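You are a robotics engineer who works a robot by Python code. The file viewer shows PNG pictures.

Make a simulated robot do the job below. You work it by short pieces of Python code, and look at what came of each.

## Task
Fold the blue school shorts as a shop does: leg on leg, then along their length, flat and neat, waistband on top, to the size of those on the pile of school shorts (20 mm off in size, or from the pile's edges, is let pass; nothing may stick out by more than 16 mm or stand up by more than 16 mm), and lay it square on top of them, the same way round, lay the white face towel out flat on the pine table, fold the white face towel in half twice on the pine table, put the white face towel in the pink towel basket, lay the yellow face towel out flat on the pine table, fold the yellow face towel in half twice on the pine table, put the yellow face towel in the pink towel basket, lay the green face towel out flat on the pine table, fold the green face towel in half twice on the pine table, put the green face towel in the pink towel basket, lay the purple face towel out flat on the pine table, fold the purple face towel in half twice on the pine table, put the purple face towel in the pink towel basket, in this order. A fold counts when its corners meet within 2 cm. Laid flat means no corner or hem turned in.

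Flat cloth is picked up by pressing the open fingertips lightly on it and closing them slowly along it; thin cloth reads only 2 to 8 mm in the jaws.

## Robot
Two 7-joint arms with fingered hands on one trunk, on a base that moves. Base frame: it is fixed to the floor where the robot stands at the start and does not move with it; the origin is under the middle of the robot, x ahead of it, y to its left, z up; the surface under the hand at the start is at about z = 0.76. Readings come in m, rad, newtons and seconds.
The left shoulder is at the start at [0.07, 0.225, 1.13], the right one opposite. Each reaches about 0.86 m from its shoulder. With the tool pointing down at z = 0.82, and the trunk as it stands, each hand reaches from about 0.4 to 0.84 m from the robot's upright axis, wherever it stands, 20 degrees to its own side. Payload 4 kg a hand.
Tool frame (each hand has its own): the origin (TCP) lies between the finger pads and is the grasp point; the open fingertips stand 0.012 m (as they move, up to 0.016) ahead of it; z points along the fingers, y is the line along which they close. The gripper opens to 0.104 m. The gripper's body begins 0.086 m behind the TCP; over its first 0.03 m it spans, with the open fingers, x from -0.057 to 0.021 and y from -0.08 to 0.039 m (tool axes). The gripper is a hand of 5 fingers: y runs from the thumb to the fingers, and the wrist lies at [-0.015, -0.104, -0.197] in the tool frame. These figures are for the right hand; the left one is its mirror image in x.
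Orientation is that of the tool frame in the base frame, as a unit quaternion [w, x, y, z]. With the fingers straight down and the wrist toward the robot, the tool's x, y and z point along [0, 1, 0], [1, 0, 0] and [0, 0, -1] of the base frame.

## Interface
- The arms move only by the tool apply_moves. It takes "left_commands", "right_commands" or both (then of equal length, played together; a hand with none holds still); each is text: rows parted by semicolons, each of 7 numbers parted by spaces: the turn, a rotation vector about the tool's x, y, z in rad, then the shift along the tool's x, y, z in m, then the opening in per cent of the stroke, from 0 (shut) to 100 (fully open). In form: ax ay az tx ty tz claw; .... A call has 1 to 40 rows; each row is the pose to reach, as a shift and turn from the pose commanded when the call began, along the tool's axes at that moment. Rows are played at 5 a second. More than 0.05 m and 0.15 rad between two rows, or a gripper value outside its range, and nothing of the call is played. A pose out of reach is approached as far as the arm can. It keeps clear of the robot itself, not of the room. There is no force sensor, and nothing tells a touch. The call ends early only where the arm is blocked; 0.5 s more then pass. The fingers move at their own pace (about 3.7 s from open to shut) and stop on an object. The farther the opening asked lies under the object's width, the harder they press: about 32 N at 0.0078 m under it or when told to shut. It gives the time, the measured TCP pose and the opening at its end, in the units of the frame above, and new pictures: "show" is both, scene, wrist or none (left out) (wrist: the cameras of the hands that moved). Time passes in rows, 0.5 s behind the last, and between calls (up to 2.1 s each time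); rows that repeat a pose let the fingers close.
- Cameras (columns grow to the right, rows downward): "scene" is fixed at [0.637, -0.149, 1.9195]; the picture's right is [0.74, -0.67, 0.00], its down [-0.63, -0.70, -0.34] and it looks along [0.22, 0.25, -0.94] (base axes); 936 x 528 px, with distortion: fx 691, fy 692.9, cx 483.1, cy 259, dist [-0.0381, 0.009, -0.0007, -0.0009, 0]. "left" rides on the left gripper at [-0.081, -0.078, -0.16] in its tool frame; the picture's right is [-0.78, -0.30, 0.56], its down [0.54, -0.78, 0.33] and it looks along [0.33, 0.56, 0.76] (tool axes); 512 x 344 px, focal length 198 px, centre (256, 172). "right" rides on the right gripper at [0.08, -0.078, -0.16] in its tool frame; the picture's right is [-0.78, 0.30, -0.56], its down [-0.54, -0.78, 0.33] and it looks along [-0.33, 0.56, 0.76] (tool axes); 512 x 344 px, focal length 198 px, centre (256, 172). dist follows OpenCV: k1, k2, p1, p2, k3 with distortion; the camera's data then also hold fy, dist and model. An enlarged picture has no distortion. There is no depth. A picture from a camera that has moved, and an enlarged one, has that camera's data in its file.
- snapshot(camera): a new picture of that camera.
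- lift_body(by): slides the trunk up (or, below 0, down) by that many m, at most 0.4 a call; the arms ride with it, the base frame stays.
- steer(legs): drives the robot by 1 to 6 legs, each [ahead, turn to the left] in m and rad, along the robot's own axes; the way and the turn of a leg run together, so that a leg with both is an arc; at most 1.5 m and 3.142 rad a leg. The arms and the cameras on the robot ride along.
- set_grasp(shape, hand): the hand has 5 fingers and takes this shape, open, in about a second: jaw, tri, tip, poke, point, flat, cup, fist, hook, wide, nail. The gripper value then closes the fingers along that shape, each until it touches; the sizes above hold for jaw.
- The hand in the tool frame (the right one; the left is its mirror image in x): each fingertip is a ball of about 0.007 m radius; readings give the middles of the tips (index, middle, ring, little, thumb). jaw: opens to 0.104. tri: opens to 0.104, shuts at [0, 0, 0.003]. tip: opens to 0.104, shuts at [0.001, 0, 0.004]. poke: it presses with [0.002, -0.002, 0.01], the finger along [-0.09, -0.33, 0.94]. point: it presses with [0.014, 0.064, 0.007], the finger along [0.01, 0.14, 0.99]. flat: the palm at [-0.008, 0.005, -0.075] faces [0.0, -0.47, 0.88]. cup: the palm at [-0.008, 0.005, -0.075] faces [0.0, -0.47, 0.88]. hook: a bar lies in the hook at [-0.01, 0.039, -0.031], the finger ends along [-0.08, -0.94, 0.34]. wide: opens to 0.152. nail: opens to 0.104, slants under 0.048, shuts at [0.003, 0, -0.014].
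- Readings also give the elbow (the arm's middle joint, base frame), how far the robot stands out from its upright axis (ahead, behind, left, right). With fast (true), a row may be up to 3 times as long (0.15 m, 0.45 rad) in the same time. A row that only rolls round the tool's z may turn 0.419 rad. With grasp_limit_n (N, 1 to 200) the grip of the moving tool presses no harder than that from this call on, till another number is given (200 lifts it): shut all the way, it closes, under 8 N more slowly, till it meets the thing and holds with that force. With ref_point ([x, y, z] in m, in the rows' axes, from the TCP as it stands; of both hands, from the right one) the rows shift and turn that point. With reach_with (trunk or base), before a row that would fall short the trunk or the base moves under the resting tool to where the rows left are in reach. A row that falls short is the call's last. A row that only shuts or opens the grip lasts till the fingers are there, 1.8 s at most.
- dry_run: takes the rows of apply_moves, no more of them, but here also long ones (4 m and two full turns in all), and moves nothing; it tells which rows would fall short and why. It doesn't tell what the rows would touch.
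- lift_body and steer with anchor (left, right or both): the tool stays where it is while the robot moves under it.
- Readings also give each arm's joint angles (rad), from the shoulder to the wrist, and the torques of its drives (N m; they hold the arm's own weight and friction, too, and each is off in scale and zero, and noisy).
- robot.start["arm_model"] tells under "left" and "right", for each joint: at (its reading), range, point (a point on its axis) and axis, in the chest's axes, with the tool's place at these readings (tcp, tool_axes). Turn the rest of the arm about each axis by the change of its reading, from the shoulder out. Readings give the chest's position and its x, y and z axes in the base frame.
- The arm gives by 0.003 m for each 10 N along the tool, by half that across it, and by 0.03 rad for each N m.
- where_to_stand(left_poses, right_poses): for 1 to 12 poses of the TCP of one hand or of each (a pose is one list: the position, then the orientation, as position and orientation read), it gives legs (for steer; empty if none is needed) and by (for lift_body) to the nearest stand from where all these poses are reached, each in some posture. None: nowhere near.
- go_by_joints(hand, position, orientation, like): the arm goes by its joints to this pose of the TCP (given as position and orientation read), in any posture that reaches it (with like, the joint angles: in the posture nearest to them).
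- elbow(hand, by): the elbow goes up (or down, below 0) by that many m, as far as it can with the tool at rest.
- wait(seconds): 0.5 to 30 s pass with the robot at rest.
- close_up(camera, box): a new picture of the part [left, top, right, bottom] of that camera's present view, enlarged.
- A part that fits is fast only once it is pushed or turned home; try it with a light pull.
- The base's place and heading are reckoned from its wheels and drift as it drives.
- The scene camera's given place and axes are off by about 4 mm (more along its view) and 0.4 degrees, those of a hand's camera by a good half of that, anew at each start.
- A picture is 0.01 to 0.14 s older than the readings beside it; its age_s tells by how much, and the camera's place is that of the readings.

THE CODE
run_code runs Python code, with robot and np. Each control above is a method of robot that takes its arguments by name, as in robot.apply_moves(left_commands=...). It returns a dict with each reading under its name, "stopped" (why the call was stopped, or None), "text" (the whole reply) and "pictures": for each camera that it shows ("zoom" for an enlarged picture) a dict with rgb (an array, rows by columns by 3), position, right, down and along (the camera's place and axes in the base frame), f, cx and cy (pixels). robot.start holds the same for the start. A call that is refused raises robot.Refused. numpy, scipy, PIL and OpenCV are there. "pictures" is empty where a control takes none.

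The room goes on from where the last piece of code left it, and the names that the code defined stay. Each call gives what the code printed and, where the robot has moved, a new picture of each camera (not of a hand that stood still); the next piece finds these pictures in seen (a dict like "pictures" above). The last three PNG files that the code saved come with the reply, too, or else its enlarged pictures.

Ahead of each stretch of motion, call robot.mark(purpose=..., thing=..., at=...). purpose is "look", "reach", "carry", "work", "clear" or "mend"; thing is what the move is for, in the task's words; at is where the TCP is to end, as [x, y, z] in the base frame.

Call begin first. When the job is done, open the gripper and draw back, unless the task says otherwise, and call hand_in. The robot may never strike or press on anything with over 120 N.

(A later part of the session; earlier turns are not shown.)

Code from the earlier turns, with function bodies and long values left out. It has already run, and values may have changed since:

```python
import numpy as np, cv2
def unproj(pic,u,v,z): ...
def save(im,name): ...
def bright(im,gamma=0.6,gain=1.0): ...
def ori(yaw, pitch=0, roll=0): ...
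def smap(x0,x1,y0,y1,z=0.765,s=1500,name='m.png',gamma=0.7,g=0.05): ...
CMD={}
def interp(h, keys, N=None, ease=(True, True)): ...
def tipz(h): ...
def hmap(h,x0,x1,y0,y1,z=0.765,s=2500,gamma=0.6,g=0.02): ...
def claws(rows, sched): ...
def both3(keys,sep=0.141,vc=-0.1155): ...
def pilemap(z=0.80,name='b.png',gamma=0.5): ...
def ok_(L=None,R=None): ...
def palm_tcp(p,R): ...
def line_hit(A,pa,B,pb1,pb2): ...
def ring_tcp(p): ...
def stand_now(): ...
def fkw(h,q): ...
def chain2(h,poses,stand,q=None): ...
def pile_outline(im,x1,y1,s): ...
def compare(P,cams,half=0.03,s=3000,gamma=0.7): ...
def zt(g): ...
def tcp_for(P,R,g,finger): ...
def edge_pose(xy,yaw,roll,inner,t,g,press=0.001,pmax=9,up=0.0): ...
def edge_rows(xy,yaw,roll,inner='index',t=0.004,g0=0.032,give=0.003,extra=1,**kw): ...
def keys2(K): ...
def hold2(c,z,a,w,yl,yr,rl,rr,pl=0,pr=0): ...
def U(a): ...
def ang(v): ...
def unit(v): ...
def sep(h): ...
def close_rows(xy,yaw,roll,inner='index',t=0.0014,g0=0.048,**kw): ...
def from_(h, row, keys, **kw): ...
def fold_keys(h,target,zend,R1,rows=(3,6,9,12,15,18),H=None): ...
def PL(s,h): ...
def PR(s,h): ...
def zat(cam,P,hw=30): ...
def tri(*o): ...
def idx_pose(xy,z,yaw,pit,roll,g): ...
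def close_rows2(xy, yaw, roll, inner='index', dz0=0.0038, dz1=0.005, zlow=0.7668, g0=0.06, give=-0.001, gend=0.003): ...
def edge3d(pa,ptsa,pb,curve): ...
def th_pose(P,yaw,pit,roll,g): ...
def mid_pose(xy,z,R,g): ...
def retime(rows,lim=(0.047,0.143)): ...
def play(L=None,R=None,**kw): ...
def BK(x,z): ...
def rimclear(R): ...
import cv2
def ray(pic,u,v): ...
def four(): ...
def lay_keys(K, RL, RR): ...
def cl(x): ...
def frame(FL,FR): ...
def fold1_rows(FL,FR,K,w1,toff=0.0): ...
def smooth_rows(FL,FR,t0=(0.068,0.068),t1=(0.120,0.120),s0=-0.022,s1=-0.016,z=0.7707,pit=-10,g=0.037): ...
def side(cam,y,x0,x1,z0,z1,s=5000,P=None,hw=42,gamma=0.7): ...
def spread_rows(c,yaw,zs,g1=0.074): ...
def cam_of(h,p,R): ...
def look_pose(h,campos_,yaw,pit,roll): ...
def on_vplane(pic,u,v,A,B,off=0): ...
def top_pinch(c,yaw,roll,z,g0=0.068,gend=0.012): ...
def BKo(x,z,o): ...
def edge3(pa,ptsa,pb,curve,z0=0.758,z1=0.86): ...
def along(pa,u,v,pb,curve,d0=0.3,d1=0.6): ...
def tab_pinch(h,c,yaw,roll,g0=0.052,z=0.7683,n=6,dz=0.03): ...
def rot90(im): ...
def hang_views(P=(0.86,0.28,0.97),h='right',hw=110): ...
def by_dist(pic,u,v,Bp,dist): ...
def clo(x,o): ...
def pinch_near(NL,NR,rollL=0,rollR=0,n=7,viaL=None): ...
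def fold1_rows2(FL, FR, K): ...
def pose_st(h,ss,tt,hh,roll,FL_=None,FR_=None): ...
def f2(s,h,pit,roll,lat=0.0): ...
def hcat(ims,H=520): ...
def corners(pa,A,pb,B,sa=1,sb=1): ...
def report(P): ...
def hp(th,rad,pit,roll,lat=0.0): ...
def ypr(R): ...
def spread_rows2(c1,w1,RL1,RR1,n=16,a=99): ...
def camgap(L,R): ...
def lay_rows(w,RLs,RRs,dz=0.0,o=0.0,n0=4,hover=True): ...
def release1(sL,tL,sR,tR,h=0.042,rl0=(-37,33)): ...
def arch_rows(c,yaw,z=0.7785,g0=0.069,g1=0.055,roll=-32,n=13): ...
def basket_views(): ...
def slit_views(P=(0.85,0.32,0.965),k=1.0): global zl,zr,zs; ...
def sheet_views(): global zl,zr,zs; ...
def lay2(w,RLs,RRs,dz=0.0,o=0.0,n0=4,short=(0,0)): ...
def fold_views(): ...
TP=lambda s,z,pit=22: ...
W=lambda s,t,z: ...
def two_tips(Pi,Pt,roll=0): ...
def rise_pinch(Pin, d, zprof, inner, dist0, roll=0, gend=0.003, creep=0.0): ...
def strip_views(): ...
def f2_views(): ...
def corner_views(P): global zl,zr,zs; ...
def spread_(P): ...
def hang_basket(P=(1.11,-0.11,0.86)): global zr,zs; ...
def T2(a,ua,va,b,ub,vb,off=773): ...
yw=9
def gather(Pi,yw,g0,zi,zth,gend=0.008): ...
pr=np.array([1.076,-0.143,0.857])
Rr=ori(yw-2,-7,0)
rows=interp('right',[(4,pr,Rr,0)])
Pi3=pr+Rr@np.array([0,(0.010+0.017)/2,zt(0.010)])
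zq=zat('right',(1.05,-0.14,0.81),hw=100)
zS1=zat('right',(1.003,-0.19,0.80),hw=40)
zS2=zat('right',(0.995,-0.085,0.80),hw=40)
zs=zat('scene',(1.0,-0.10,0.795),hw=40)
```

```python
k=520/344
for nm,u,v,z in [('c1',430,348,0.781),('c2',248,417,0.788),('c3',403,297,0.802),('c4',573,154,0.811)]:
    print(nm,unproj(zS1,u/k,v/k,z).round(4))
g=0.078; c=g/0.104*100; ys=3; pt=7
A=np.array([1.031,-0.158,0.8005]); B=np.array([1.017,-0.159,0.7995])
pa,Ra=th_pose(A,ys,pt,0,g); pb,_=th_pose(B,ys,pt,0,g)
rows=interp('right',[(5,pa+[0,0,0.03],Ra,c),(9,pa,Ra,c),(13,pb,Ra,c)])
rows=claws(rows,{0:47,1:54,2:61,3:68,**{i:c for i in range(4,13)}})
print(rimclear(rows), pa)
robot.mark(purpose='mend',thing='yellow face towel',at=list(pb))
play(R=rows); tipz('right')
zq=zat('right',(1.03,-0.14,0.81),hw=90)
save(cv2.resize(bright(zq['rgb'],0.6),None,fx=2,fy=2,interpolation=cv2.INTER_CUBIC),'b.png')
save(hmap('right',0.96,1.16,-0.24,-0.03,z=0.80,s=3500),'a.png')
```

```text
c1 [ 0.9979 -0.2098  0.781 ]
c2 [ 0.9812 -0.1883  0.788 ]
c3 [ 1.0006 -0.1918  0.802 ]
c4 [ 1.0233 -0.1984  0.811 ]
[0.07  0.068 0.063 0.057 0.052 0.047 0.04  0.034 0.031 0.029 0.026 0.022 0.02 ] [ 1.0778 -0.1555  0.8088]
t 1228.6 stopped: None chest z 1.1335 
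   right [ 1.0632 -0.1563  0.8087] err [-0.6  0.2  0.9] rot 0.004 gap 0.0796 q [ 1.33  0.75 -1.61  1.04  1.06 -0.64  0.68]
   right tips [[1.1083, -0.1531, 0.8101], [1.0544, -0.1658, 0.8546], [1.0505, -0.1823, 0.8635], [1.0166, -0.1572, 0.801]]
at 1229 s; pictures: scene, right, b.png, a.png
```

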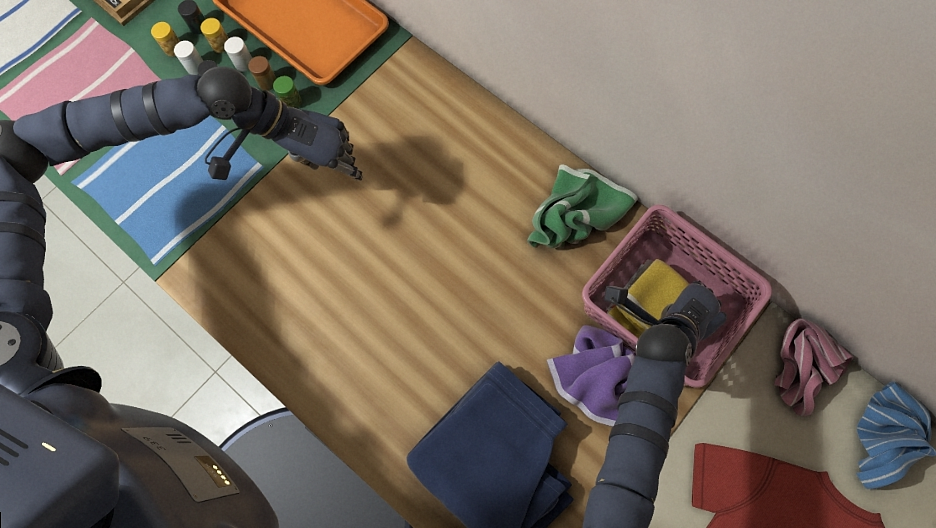

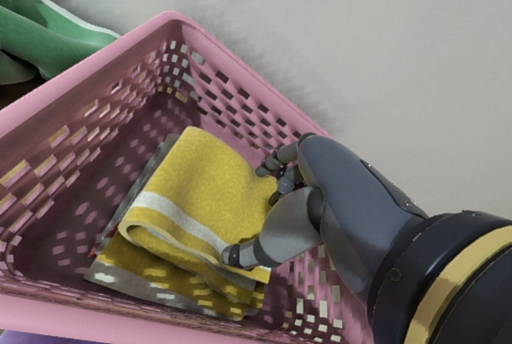

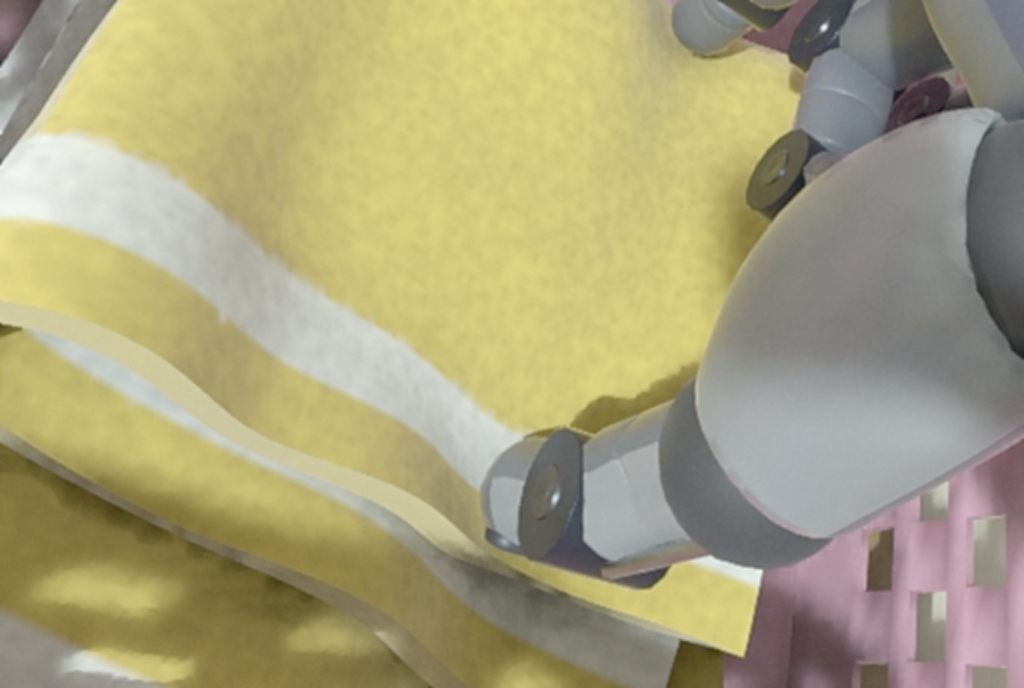

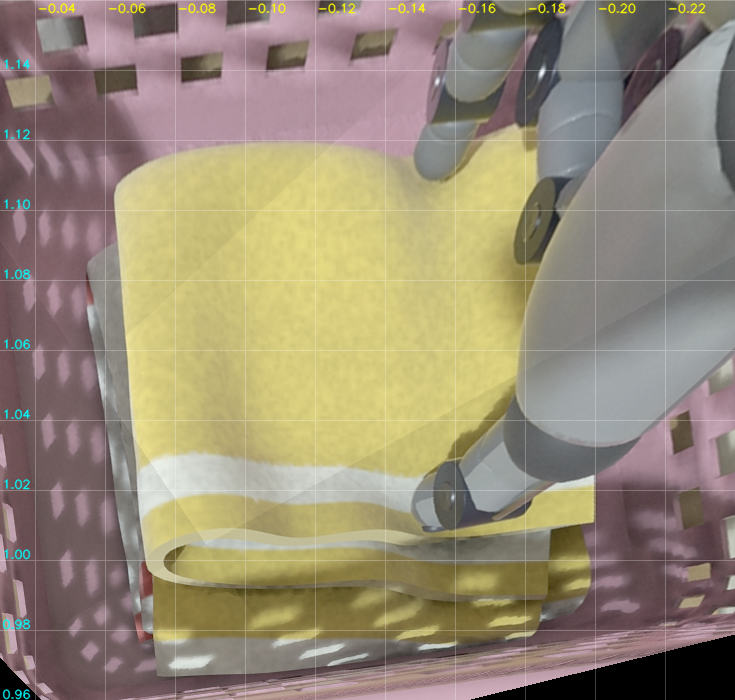

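```python
Pt=np.array([1.017,-0.159,0.7972]); rows=[]
gs=[0.078,0.0722,0.0664,0.0606,0.0548,0.049]
for i,g in enumerate(gs):
    zi=np.interp(i,[0,5],[0.8095,0.8075]); s=g+0.017
    pp,Rm=th_pose(Pt,ys,np.degrees(np.arcsin((zi-Pt[2])/s)),0,g); rows.append((pp,Rm,g/0.104*100))
robot.mark(purpose='mend',thing='yellow face towel',at=list(rows[-1][0]))
print(rimclear(rows))
play(R=rows); tipz('right')
zq=zat('right',(1.04,-0.14,0.81),hw=110)
save(cv2.resize(bright(zq['rgb'],0.6),None,fx=2,fy=2,interpolation=cv2.INTER_CUBIC),'b.png')
save(hmap('right',0.96,1.16,-0.24,-0.03,z=0.80,s=3500),'a.png')
```

```text
[0.018 0.016 0.013 0.01  0.008 0.005]
t 1230.3 stopped: None chest z 1.1335 
   right [ 1.0485 -0.1573  0.8065] err [-0.6  0.   1.1] rot 0.006 gap 0.0519 q [ 1.31  0.82 -1.6   1.16  0.93 -0.63  0.8 ]
   right tips [[1.0829, -0.1559, 0.8086], [1.0382, -0.1667, 0.8521], [1.0343, -0.1822, 0.8594], [1.016, -0.1594, 0.7989]]
at 1231 s; pictures: scene, right, b.png, a.png
```

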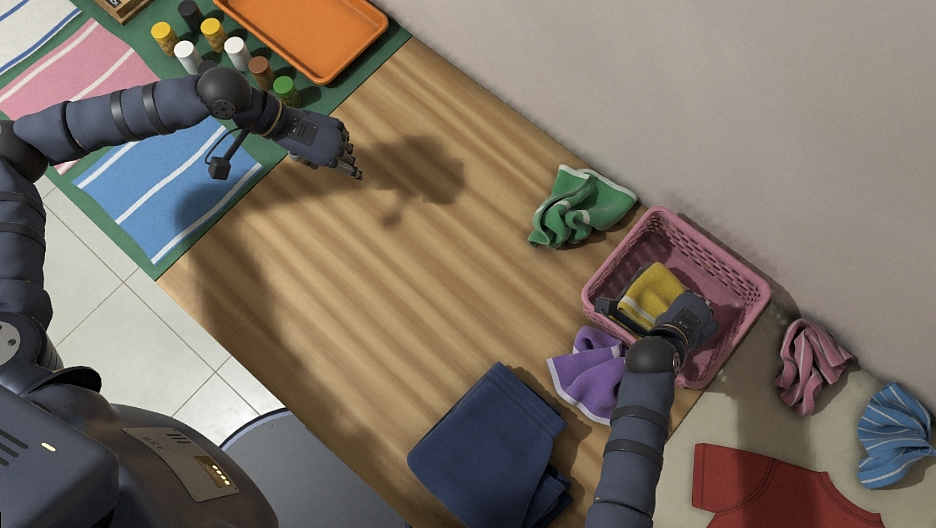

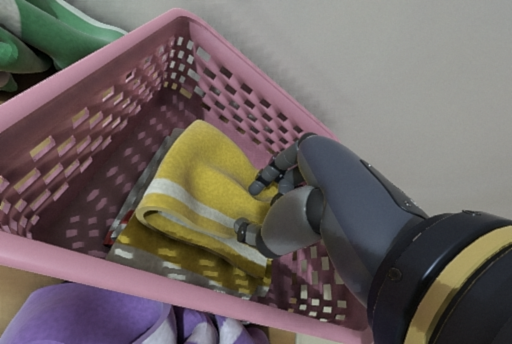

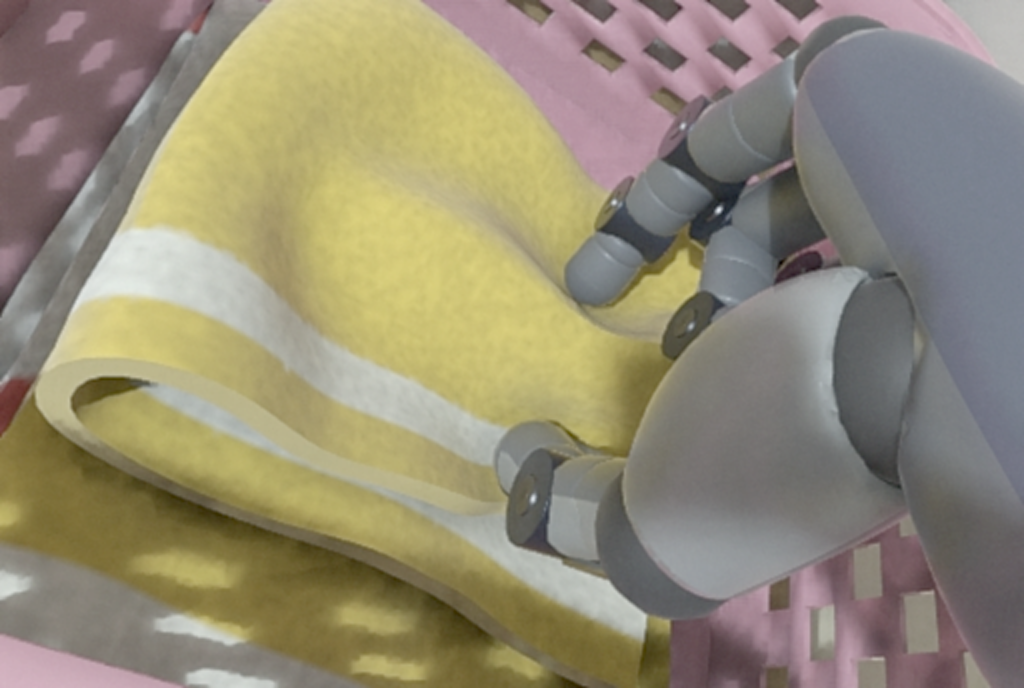

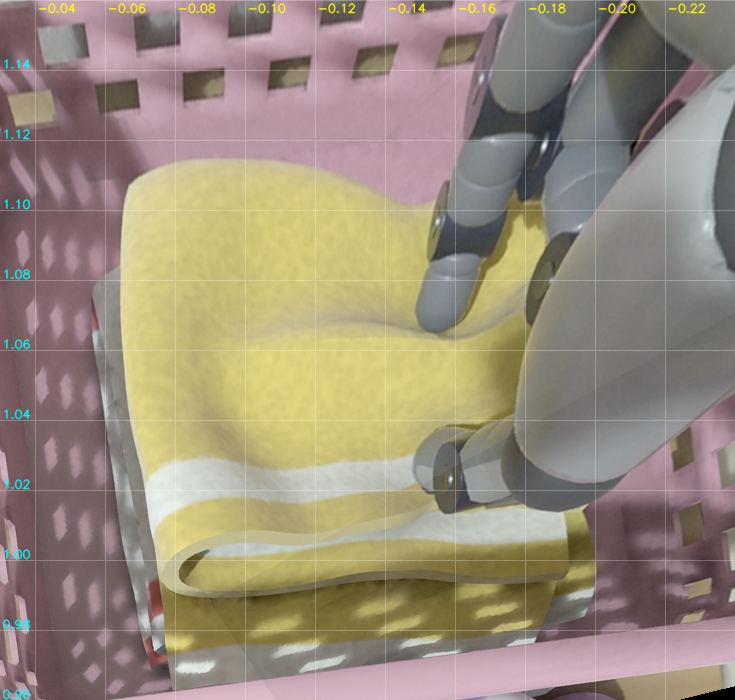

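```python
Pi=np.array([1.082,-0.1556]); rows=[]
for g,zi,zth in [(0.049,0.804,0.800),(0.049,0.8005,0.802),(0.0548,0.8005,0.802),(0.0606,0.8005,0.8015),(0.0664,0.8005,0.801),(0.0722,0.8005,0.8005)]:
    s=g+0.017; pp,Rm=idx_pose(Pi,zi,ys,np.degrees(np.arcsin((zi-zth)/s)),0,g); rows.append((pp,Rm,g/0.104*100))
print(rimclear(rows))
robot.mark(purpose='mend',thing='yellow face towel',at=list(rows[-1][0]))
play(R=rows); tipz('right')
zq=zat('right',(1.04,-0.14,0.81),hw=110)
save(cv2.resize(bright(zq['rgb'],0.6),None,fx=2,fy=2,interpolation=cv2.INTER_CUBIC),'b.png')
save(hmap('right',0.96,1.16,-0.24,-0.03,z=0.80,s=3500),'a.png')
```

```text
[0.014 0.021 0.019 0.015 0.012 0.009]
t 1232.8 stopped: None chest z 1.1334 
   right [ 1.0363 -0.1574  0.8036] err [-1.2  0.5  0.5] rot 0.005 gap 0.0770 q [ 1.36  0.77 -1.64  1.08  1.18 -0.74  0.61]
   right tips [[1.0843, -0.1548, 0.8004], [1.0331, -0.1666, 0.8503], [1.0309, -0.1828, 0.8603], [0.986, -0.1604, 0.8017]]
at 1234 s; pictures: scene, right, b.png, a.png
```

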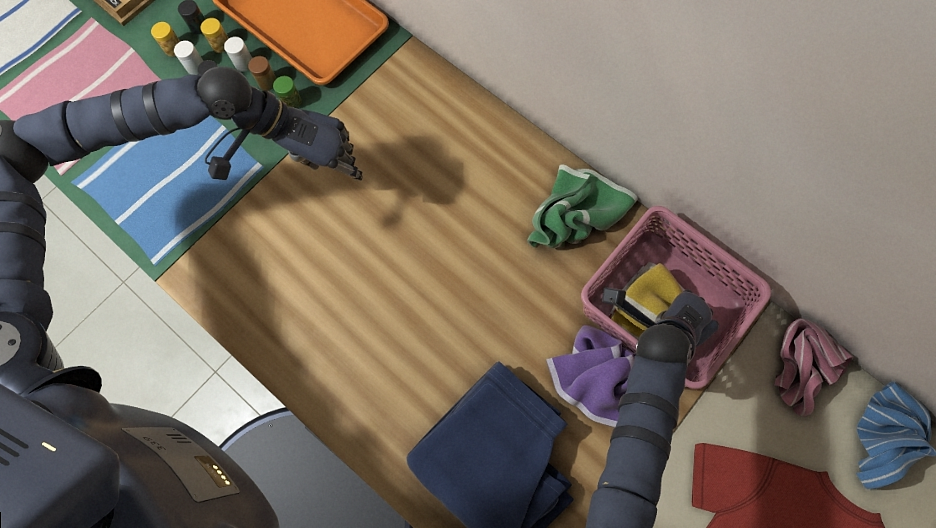

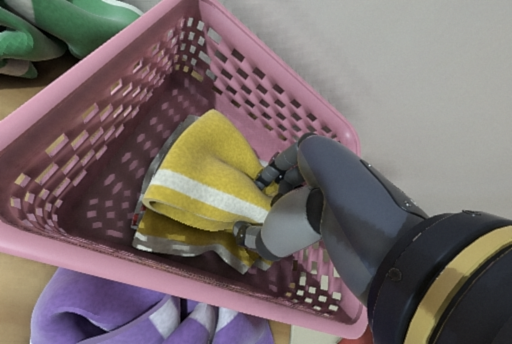

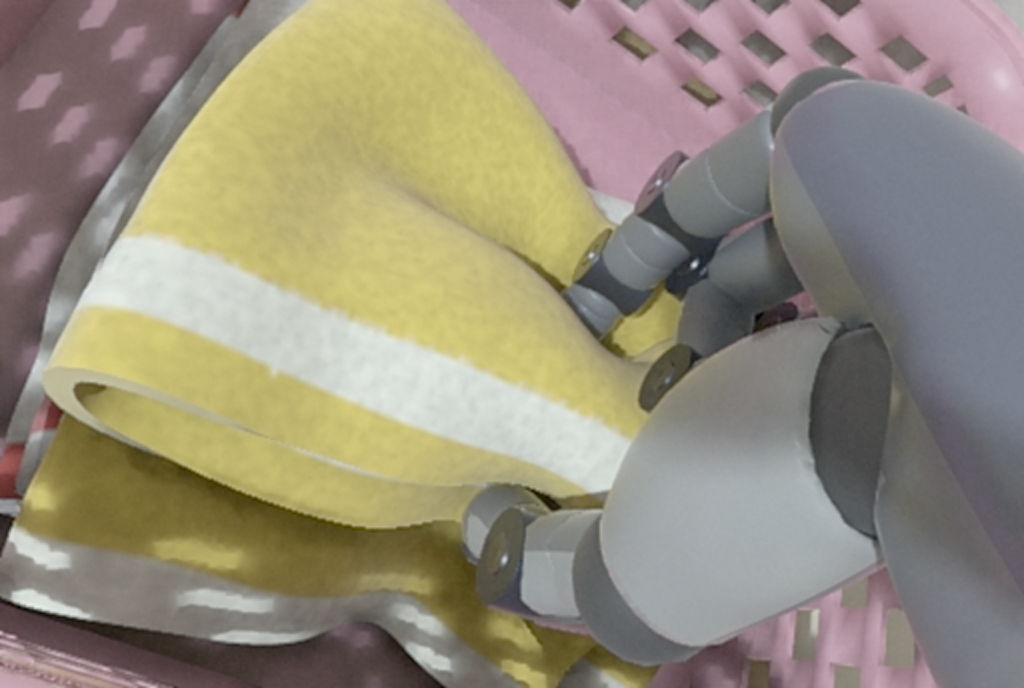

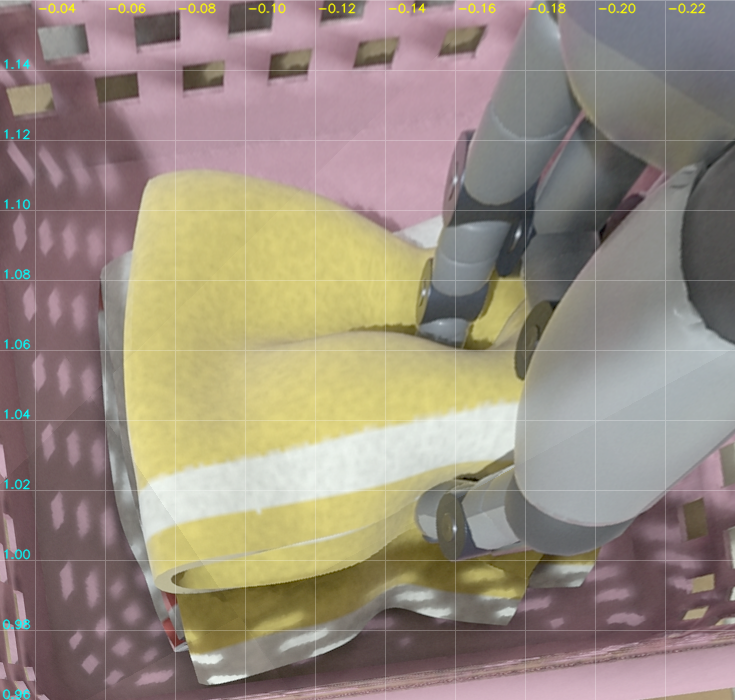

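```python
pp,Rm,c=CMD['right']
rows=interp('right',[(4,pp+[0.001,0,0.008],Rm,c),(9,pp+[0.006,0.012,0.075],ori(8,0,0),c)])
robot.mark(purpose='mend',thing='yellow face towel',at=list(rows[-1][0]))
play(R=rows); tipz('right')
zq=zat('right',(1.04,-0.14,0.80),hw=90)
save(cv2.resize(bright(zq['rgb'],0.6),None,fx=2,fy=2,interpolation=cv2.INTER_CUBIC),'b.png')
save(hmap('right',0.96,1.16,-0.24,-0.03,z=0.80,s=3500),'a.png')
```

```text
t 1235.9 stopped: None chest z 1.1334 
   right [ 1.0428 -0.1457  0.8774] err [-0.7  0.2 -0.7] rot 0.005 gap 0.0483 q [ 1.47  0.79 -1.57  1.11  1.27 -0.87  0.44]
   right tips [[1.0766, -0.1409, 0.8732], [1.0405, -0.1551, 0.9241], [1.0396, -0.1711, 0.9341], [1.0085, -0.1511, 0.8744]]
at 1236 s; pictures: scene, right, b.png, a.png
```

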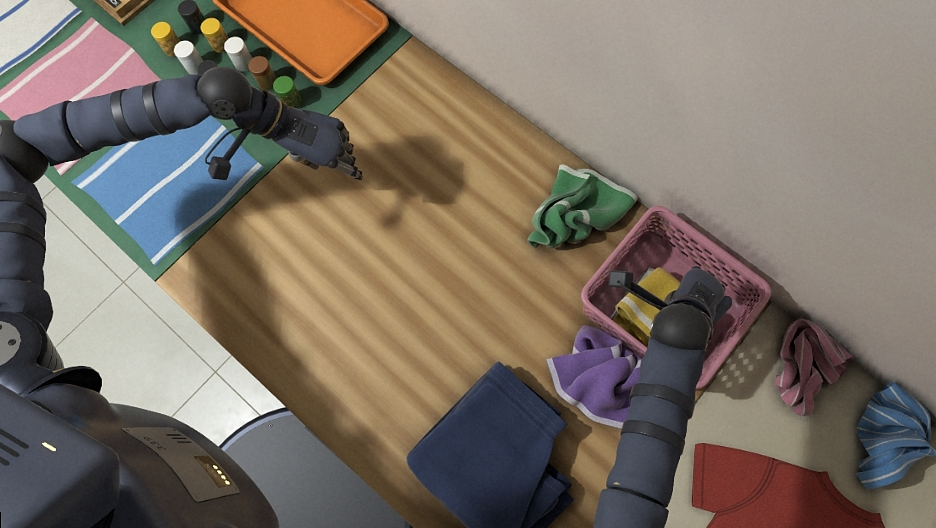

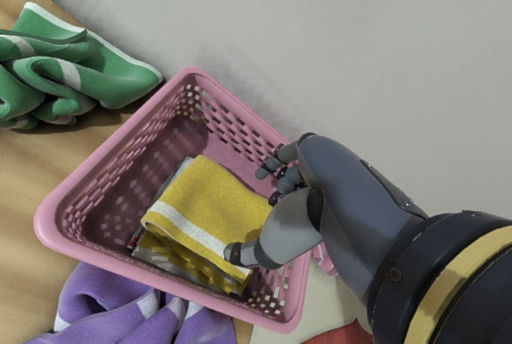

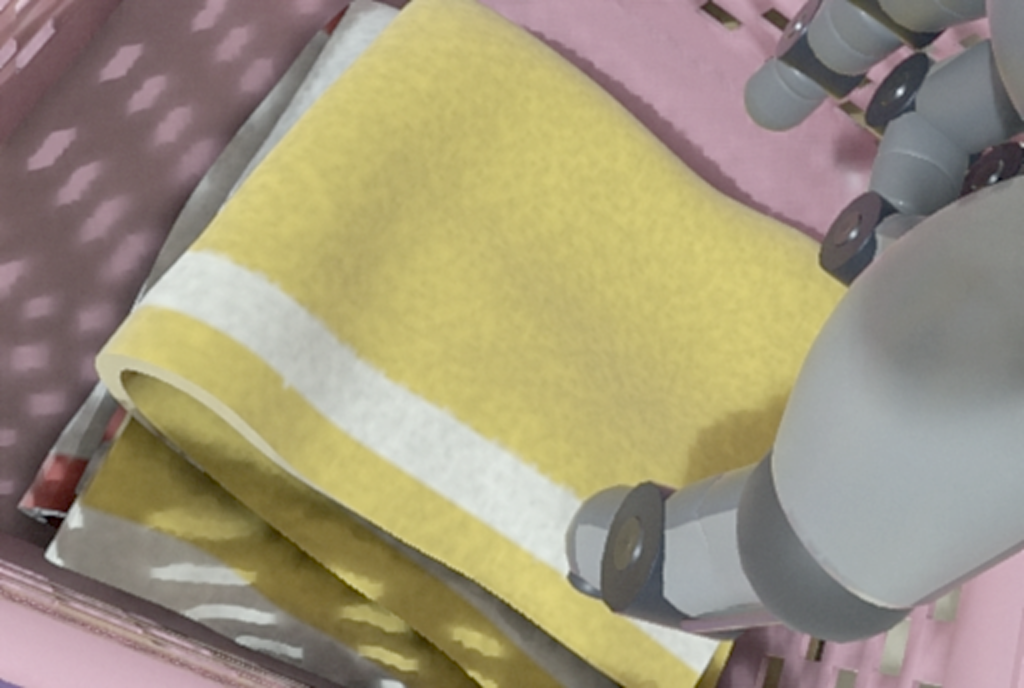

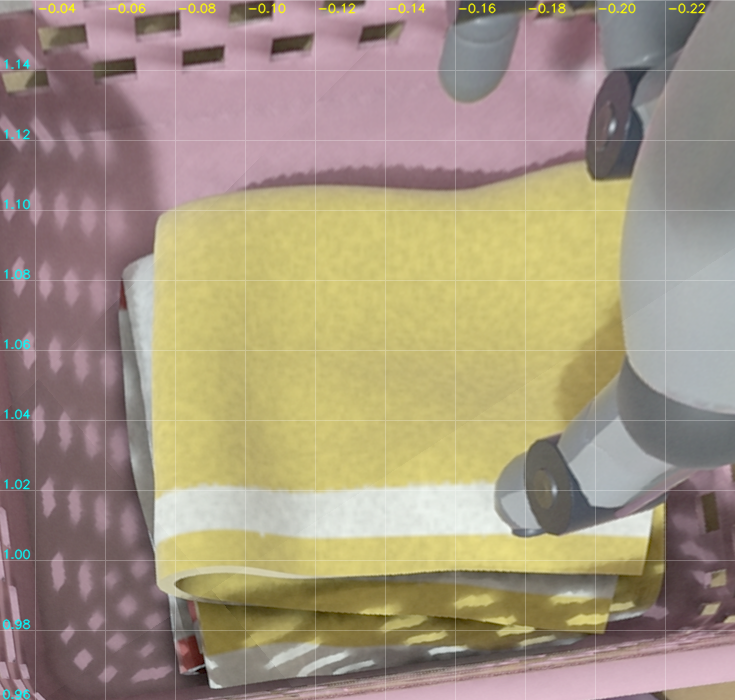

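```python
zT1=zat('right',(0.988,-0.205,0.80),hw=28); zT2=zat('right',(0.98,-0.09,0.79),hw=32)
save(hcat([bright(zT1['rgb'],0.5),bright(zT2['rgb'],0.5)]),'a.png'); print(zT1['position'])
```

```text
[ 0.9532 -0.0772  1.0368]
at 1236 s; pictures: a.png
```

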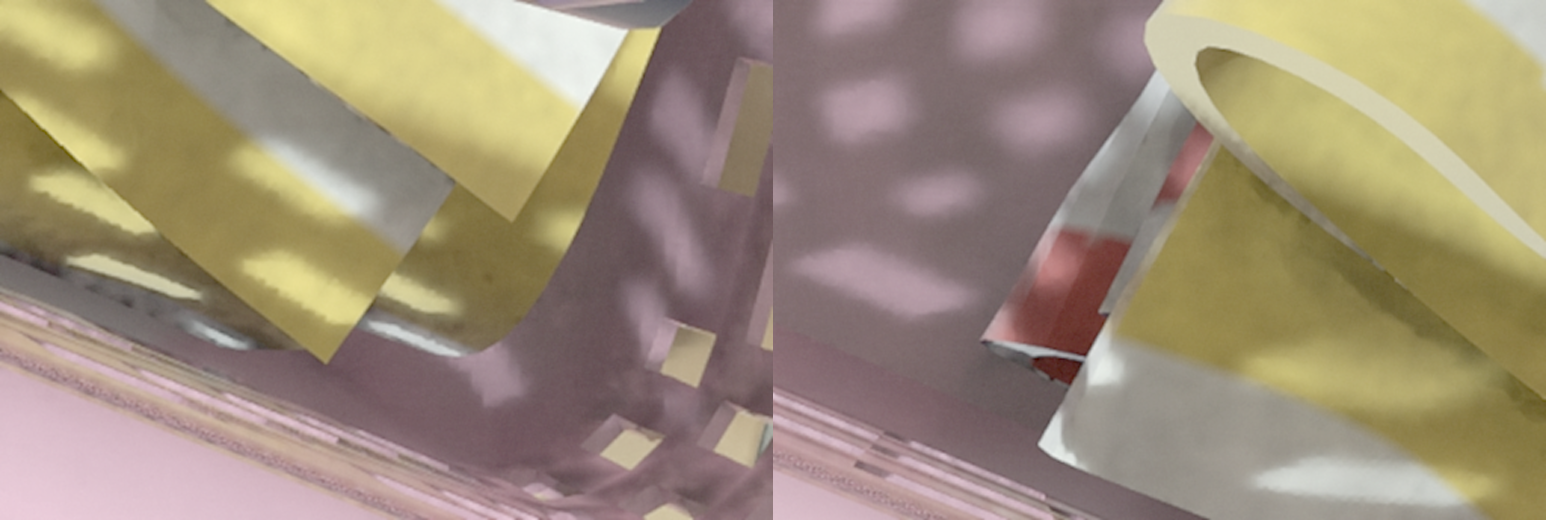

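```python
k=520/344; Q=[]
for nm,u,v,z in [('c1',478,350,0.778),('c2',255,349,0.781),('c3',328,363,0.797),('c4',513,222,0.806)]:
    q=unproj(zT1,u/k,v/k,z); Q.append(q); print(nm,q.round(4))
Q=np.array(Q); print(np.round(np.linalg.norm(Q[:,None,:2]-Q[None,:,:2],axis=2),3))
print(unproj(zT2,(1038-773)/k,445/k,0.787).round(4), unproj(zT2,(1145-773)/k,35/k,0.812).round(4), unproj(zT2,(982-773)/k,342/k,0.772).round(4))
zs=zat('scene',(1.02,-0.11,0.795),hw=60); save(bright(zs['rgb'],0.6),'b.png')
```

```text
c1 [ 0.9889 -0.2282  0.778 ]
c2 [ 0.9791 -0.2056  0.781 ]
c3 [ 0.9794 -0.2043  0.797 ]
c4 [ 0.9946 -0.2101  0.806 ]
[[0.    0.025 0.026 0.019]
 [0.025 0.    0.001 0.016]
 [0.026 0.001 0.    0.016]
 [0.019 0.016 0.016 0.   ]]
[ 0.964  -0.0912  0.787 ] [ 0.99   -0.0758  0.812 ] [ 0.969  -0.0826  0.772 ]
at 1236 s; pictures: b.png
```

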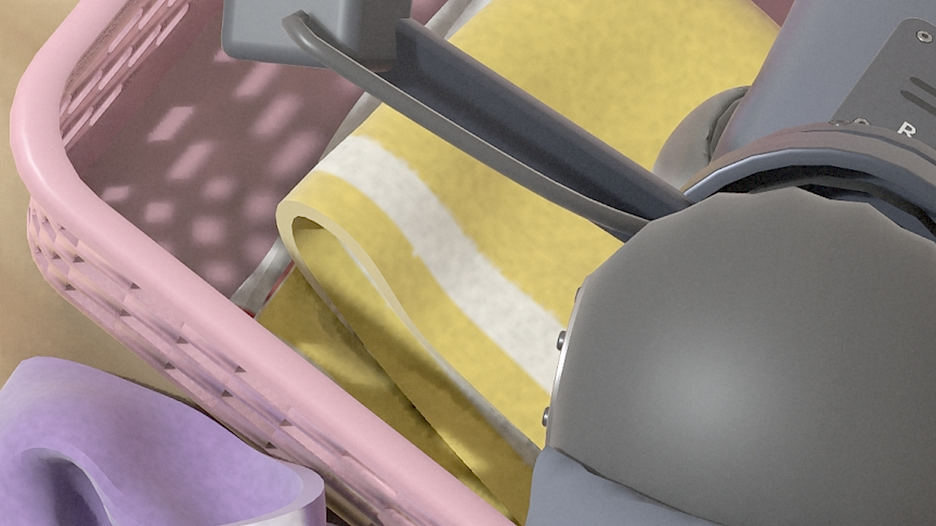

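```python
smap(0.93,1.21,0.0,0.24,z=0.775,s=3200,name='a.png',g=0.02)
zG1=zat('right',(1.03,0.115,0.78),hw=60); zGs=zat('scene',(1.02,0.11,0.78),hw=45)
save(cv2.resize(bright(zG1['rgb'],0.6),None,fx=2,fy=2,interpolation=cv2.INTER_CUBIC),'b.png')
zGl=zat('left',(1.03,0.115,0.78),hw=50)
save(hcat([bright(zGs['rgb'],0.6),bright(zGl['rgb'],0.6)]),'c.png')
```

```text
map: x=1.210-row/3200  y=0.240-col/3200
at 1236 s; pictures: a.png, b.png, c.png
```

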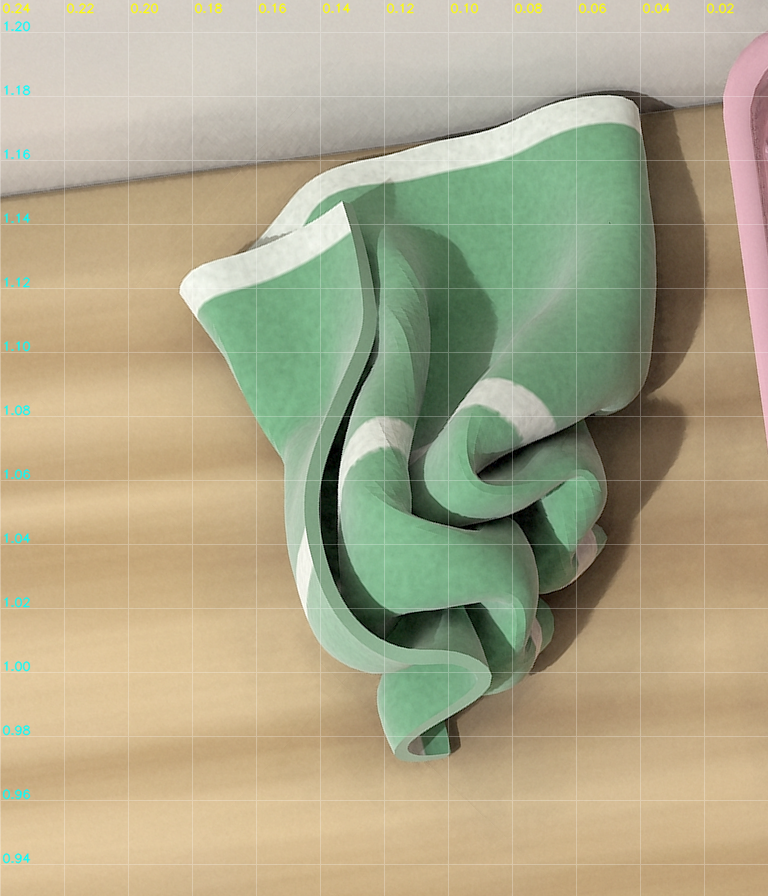

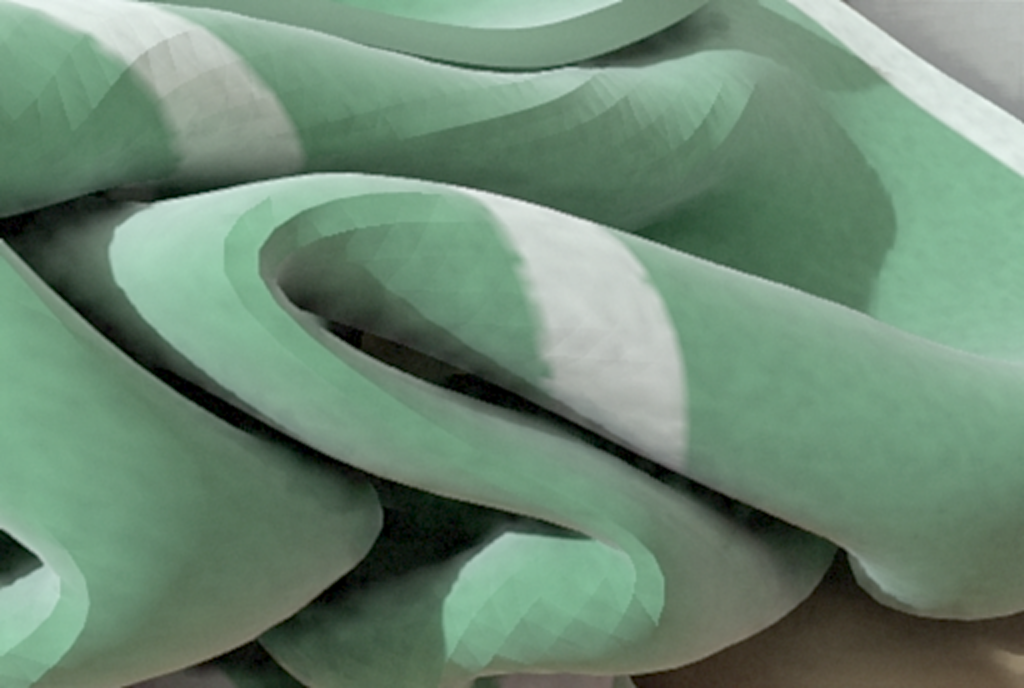

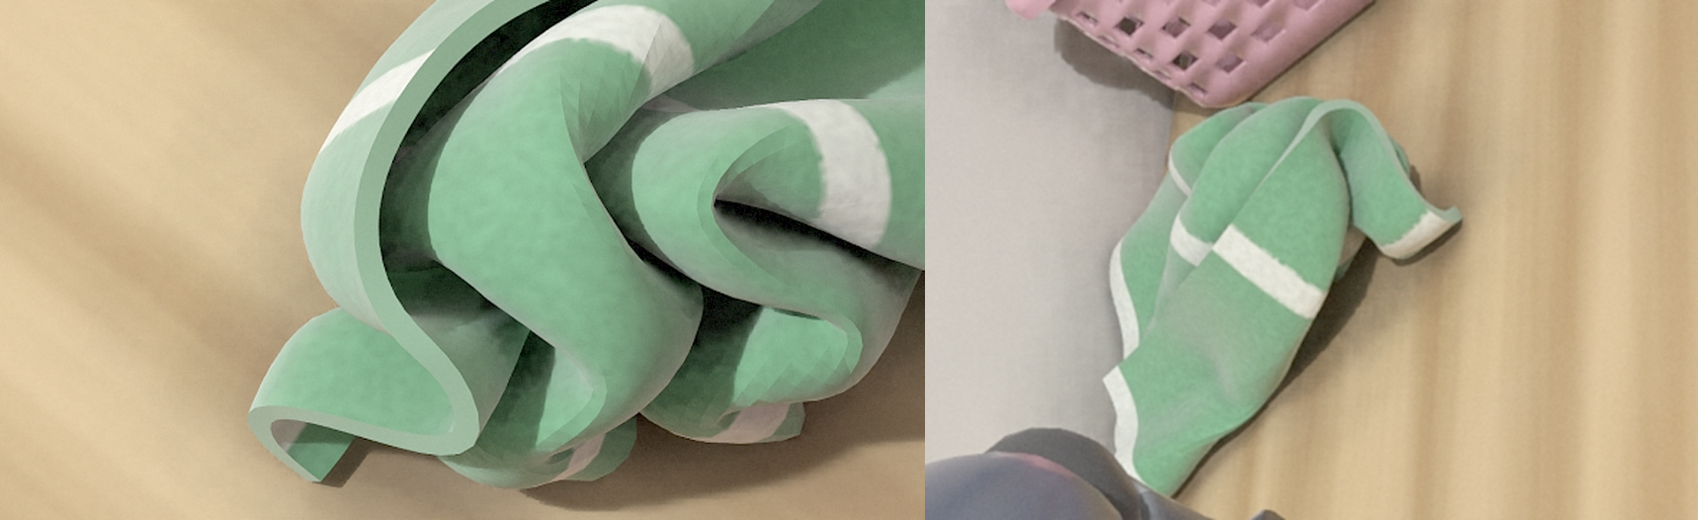

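```python
ks=520/528; kl=520/344; off=round(936*ks)
for nm,a,b in [('stripe',(425,58),(1228,228)),('bend',(472,440),(1345,102)),('apex',(252,415),(1460,213))]:
    print(nm,tri((zGs,a[0]/ks,a[1]/ks),(zGl,(b[0]-off)/kl,b[1]/kl)))
zG2=zat('right',(0.99,0.11,0.78),hw=42); zGl2=zat('left',(0.99,0.11,0.78),hw=24)
save(hcat([bright(zG2['rgb'],0.6),bright(zGl2['rgb'],0.6)]),'a.png')
zG3=zat('right',(1.12,0.15,0.79),hw=50); zGs3=zat('scene',(1.12,0.15,0.79),hw=35)
save(hcat([bright(zG3['rgb'],0.6),bright(zGs3['rgb'],0.6)]),'b.png')
print(zG2['position'],zGl2['position'])
```

```text
stripe (array([1.0239, 0.1301, 0.821 ]), np.float64(0.002868668839481397))
bend (array([0.9914, 0.0815, 0.8045]), np.float64(0.0018651910035423513))
apex (array([0.9722, 0.1144, 0.7709]), np.float64(0.003641569960271597))
[ 0.9532 -0.0772  1.0368] [0.6586 0.414  1.0394]
at 1236 s; pictures: a.png, b.png
```

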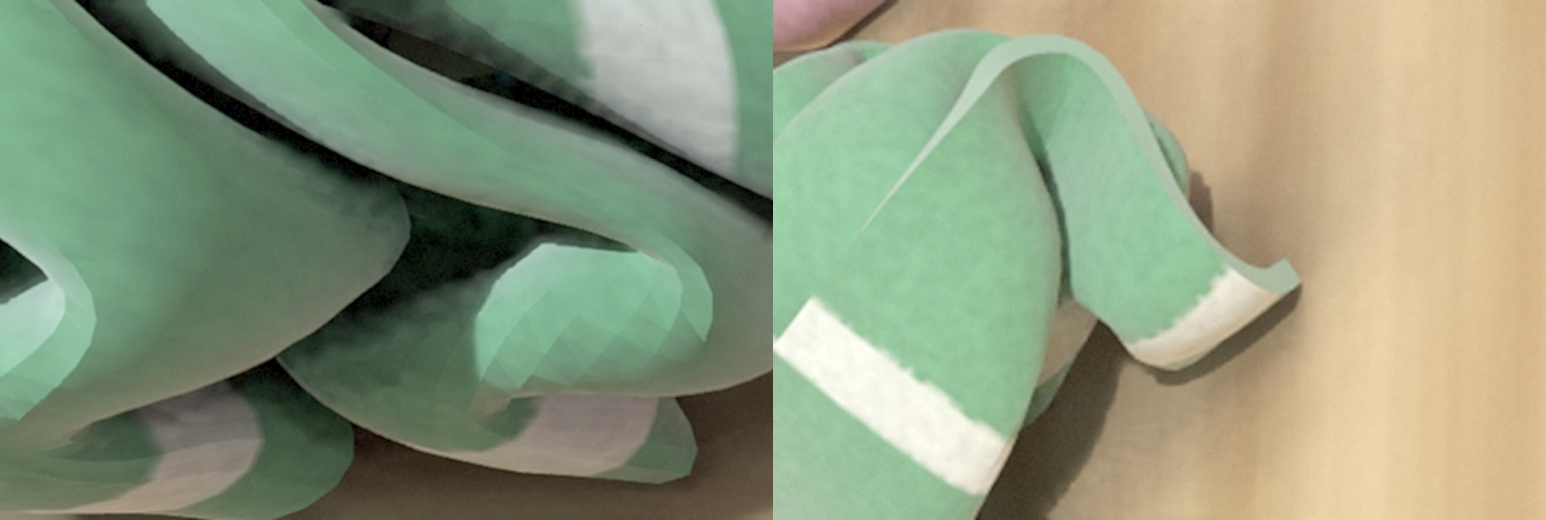

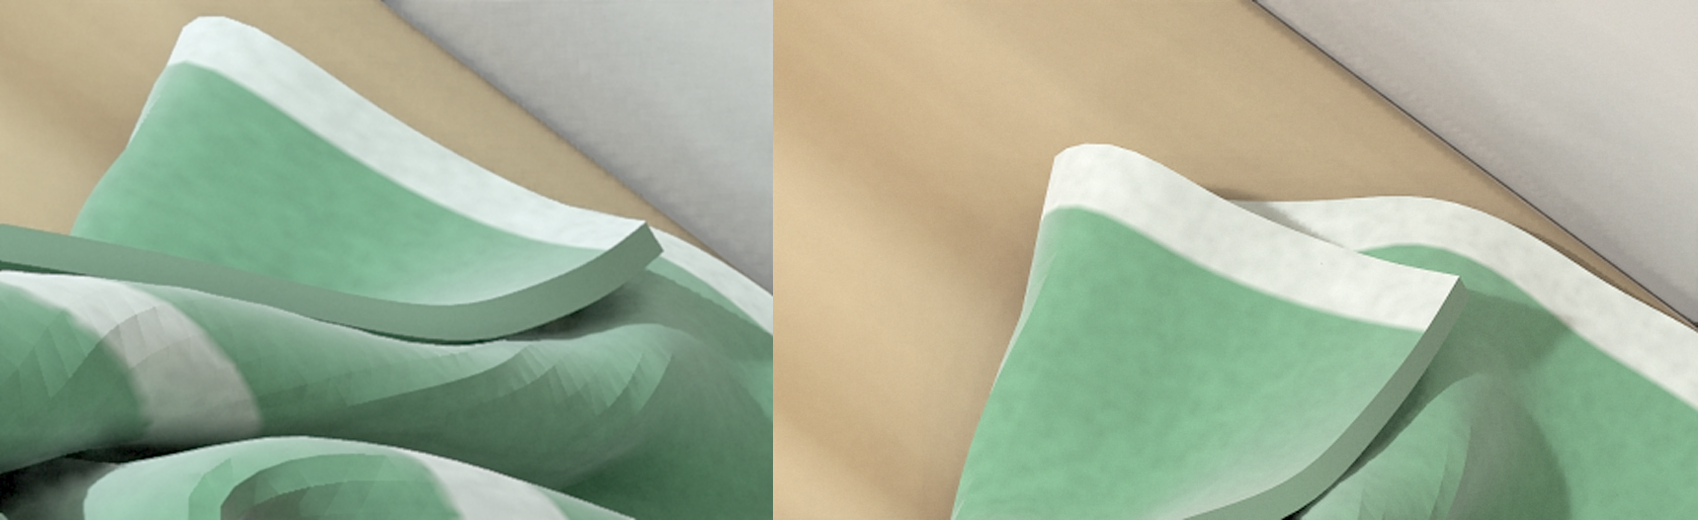

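```python
yL=-75; rL=35; g0=0.032
Pi=np.array([0.990,0.103])
crL=close_rows2(Pi,yL,rL,inner='index',dz0=0.0055,dz1=0.005,g0=g0)
pa,Ra,_=crL[0]; pre=pa-Ra[:,2]*0.05
Lr=interp('left',[(6,(0.87,0.27,0.885),ori(-68,0,22),42),(13,pre,Ra,g0/0.104*100)])
Lr=claws(Lr,{**{i:60 for i in range(0,4)},4:54,5:48,6:42,7:36,**{i:g0/0.104*100 for i in range(8,13)}})
Rr=interp('right',[(3,(1.035,-0.14,0.925),ori(12,0,-3),None),(8,(0.92,-0.09,0.965),ori(35,0,-20),None),(13,(0.80,-0.02,0.96),ori(55,0,-38),None)])
Rr=claws(Rr,{0:69.4,1:69.4,2:69.4,3:63,4:57,5:51,6:45,**{i:40 for i in range(7,13)}})
print(camgap(Lr,Rr))
robot.mark(purpose='reach',thing='green face towel',at=list(pa))
play(L=Lr,R=Rr,grasp_limit_n=12); tipz('left')
zl=zat('left',(0.985,0.11,0.778),hw=70); save(cv2.resize(bright(zl['rgb'],0.6),None,fx=2,fy=2,interpolation=cv2.INTER_CUBIC),'a.png')
zr=zat('right',(0.985,0.11,0.778),hw=40); save(cv2.resize(bright(zr['rgb'],0.6),None,fx=2,fy=2,interpolation=cv2.INTER_CUBIC),'b.png')
smap(0.93,1.21,-0.29,0.03,z=0.795,s=2500,name='c.png',g=0.02)
```

```text
(np.float64(0.264), np.float64(0.275))
t 1239.4 stopped: None chest z 1.1326 
   left [0.9539 0.1246 0.8131] err [-0.4 -0.2 -0.4] rot 0.002 gap 0.0315 q [ 1.16  0.23 -1.39  1.19  1.15 -0.56 -0.77]
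   right [ 0.7993 -0.0198  0.9604] err [-0.7  0.2  0.4] rot 0.006 gap 0.0407 q [ 1.67  0.99 -1.71  2.37  0.68 -1.27  0.52]
   left tips [[0.9603, 0.1014, 0.812], [0.9322, 0.1286, 0.8557], [0.9401, 0.1345, 0.8712], [0.9518, 0.1482, 0.8078]]
map: x=1.210-row/2500  y=0.030-col/2500
at 1239 s; pictures: scene, right, left, a.png, b.png, c.png
```

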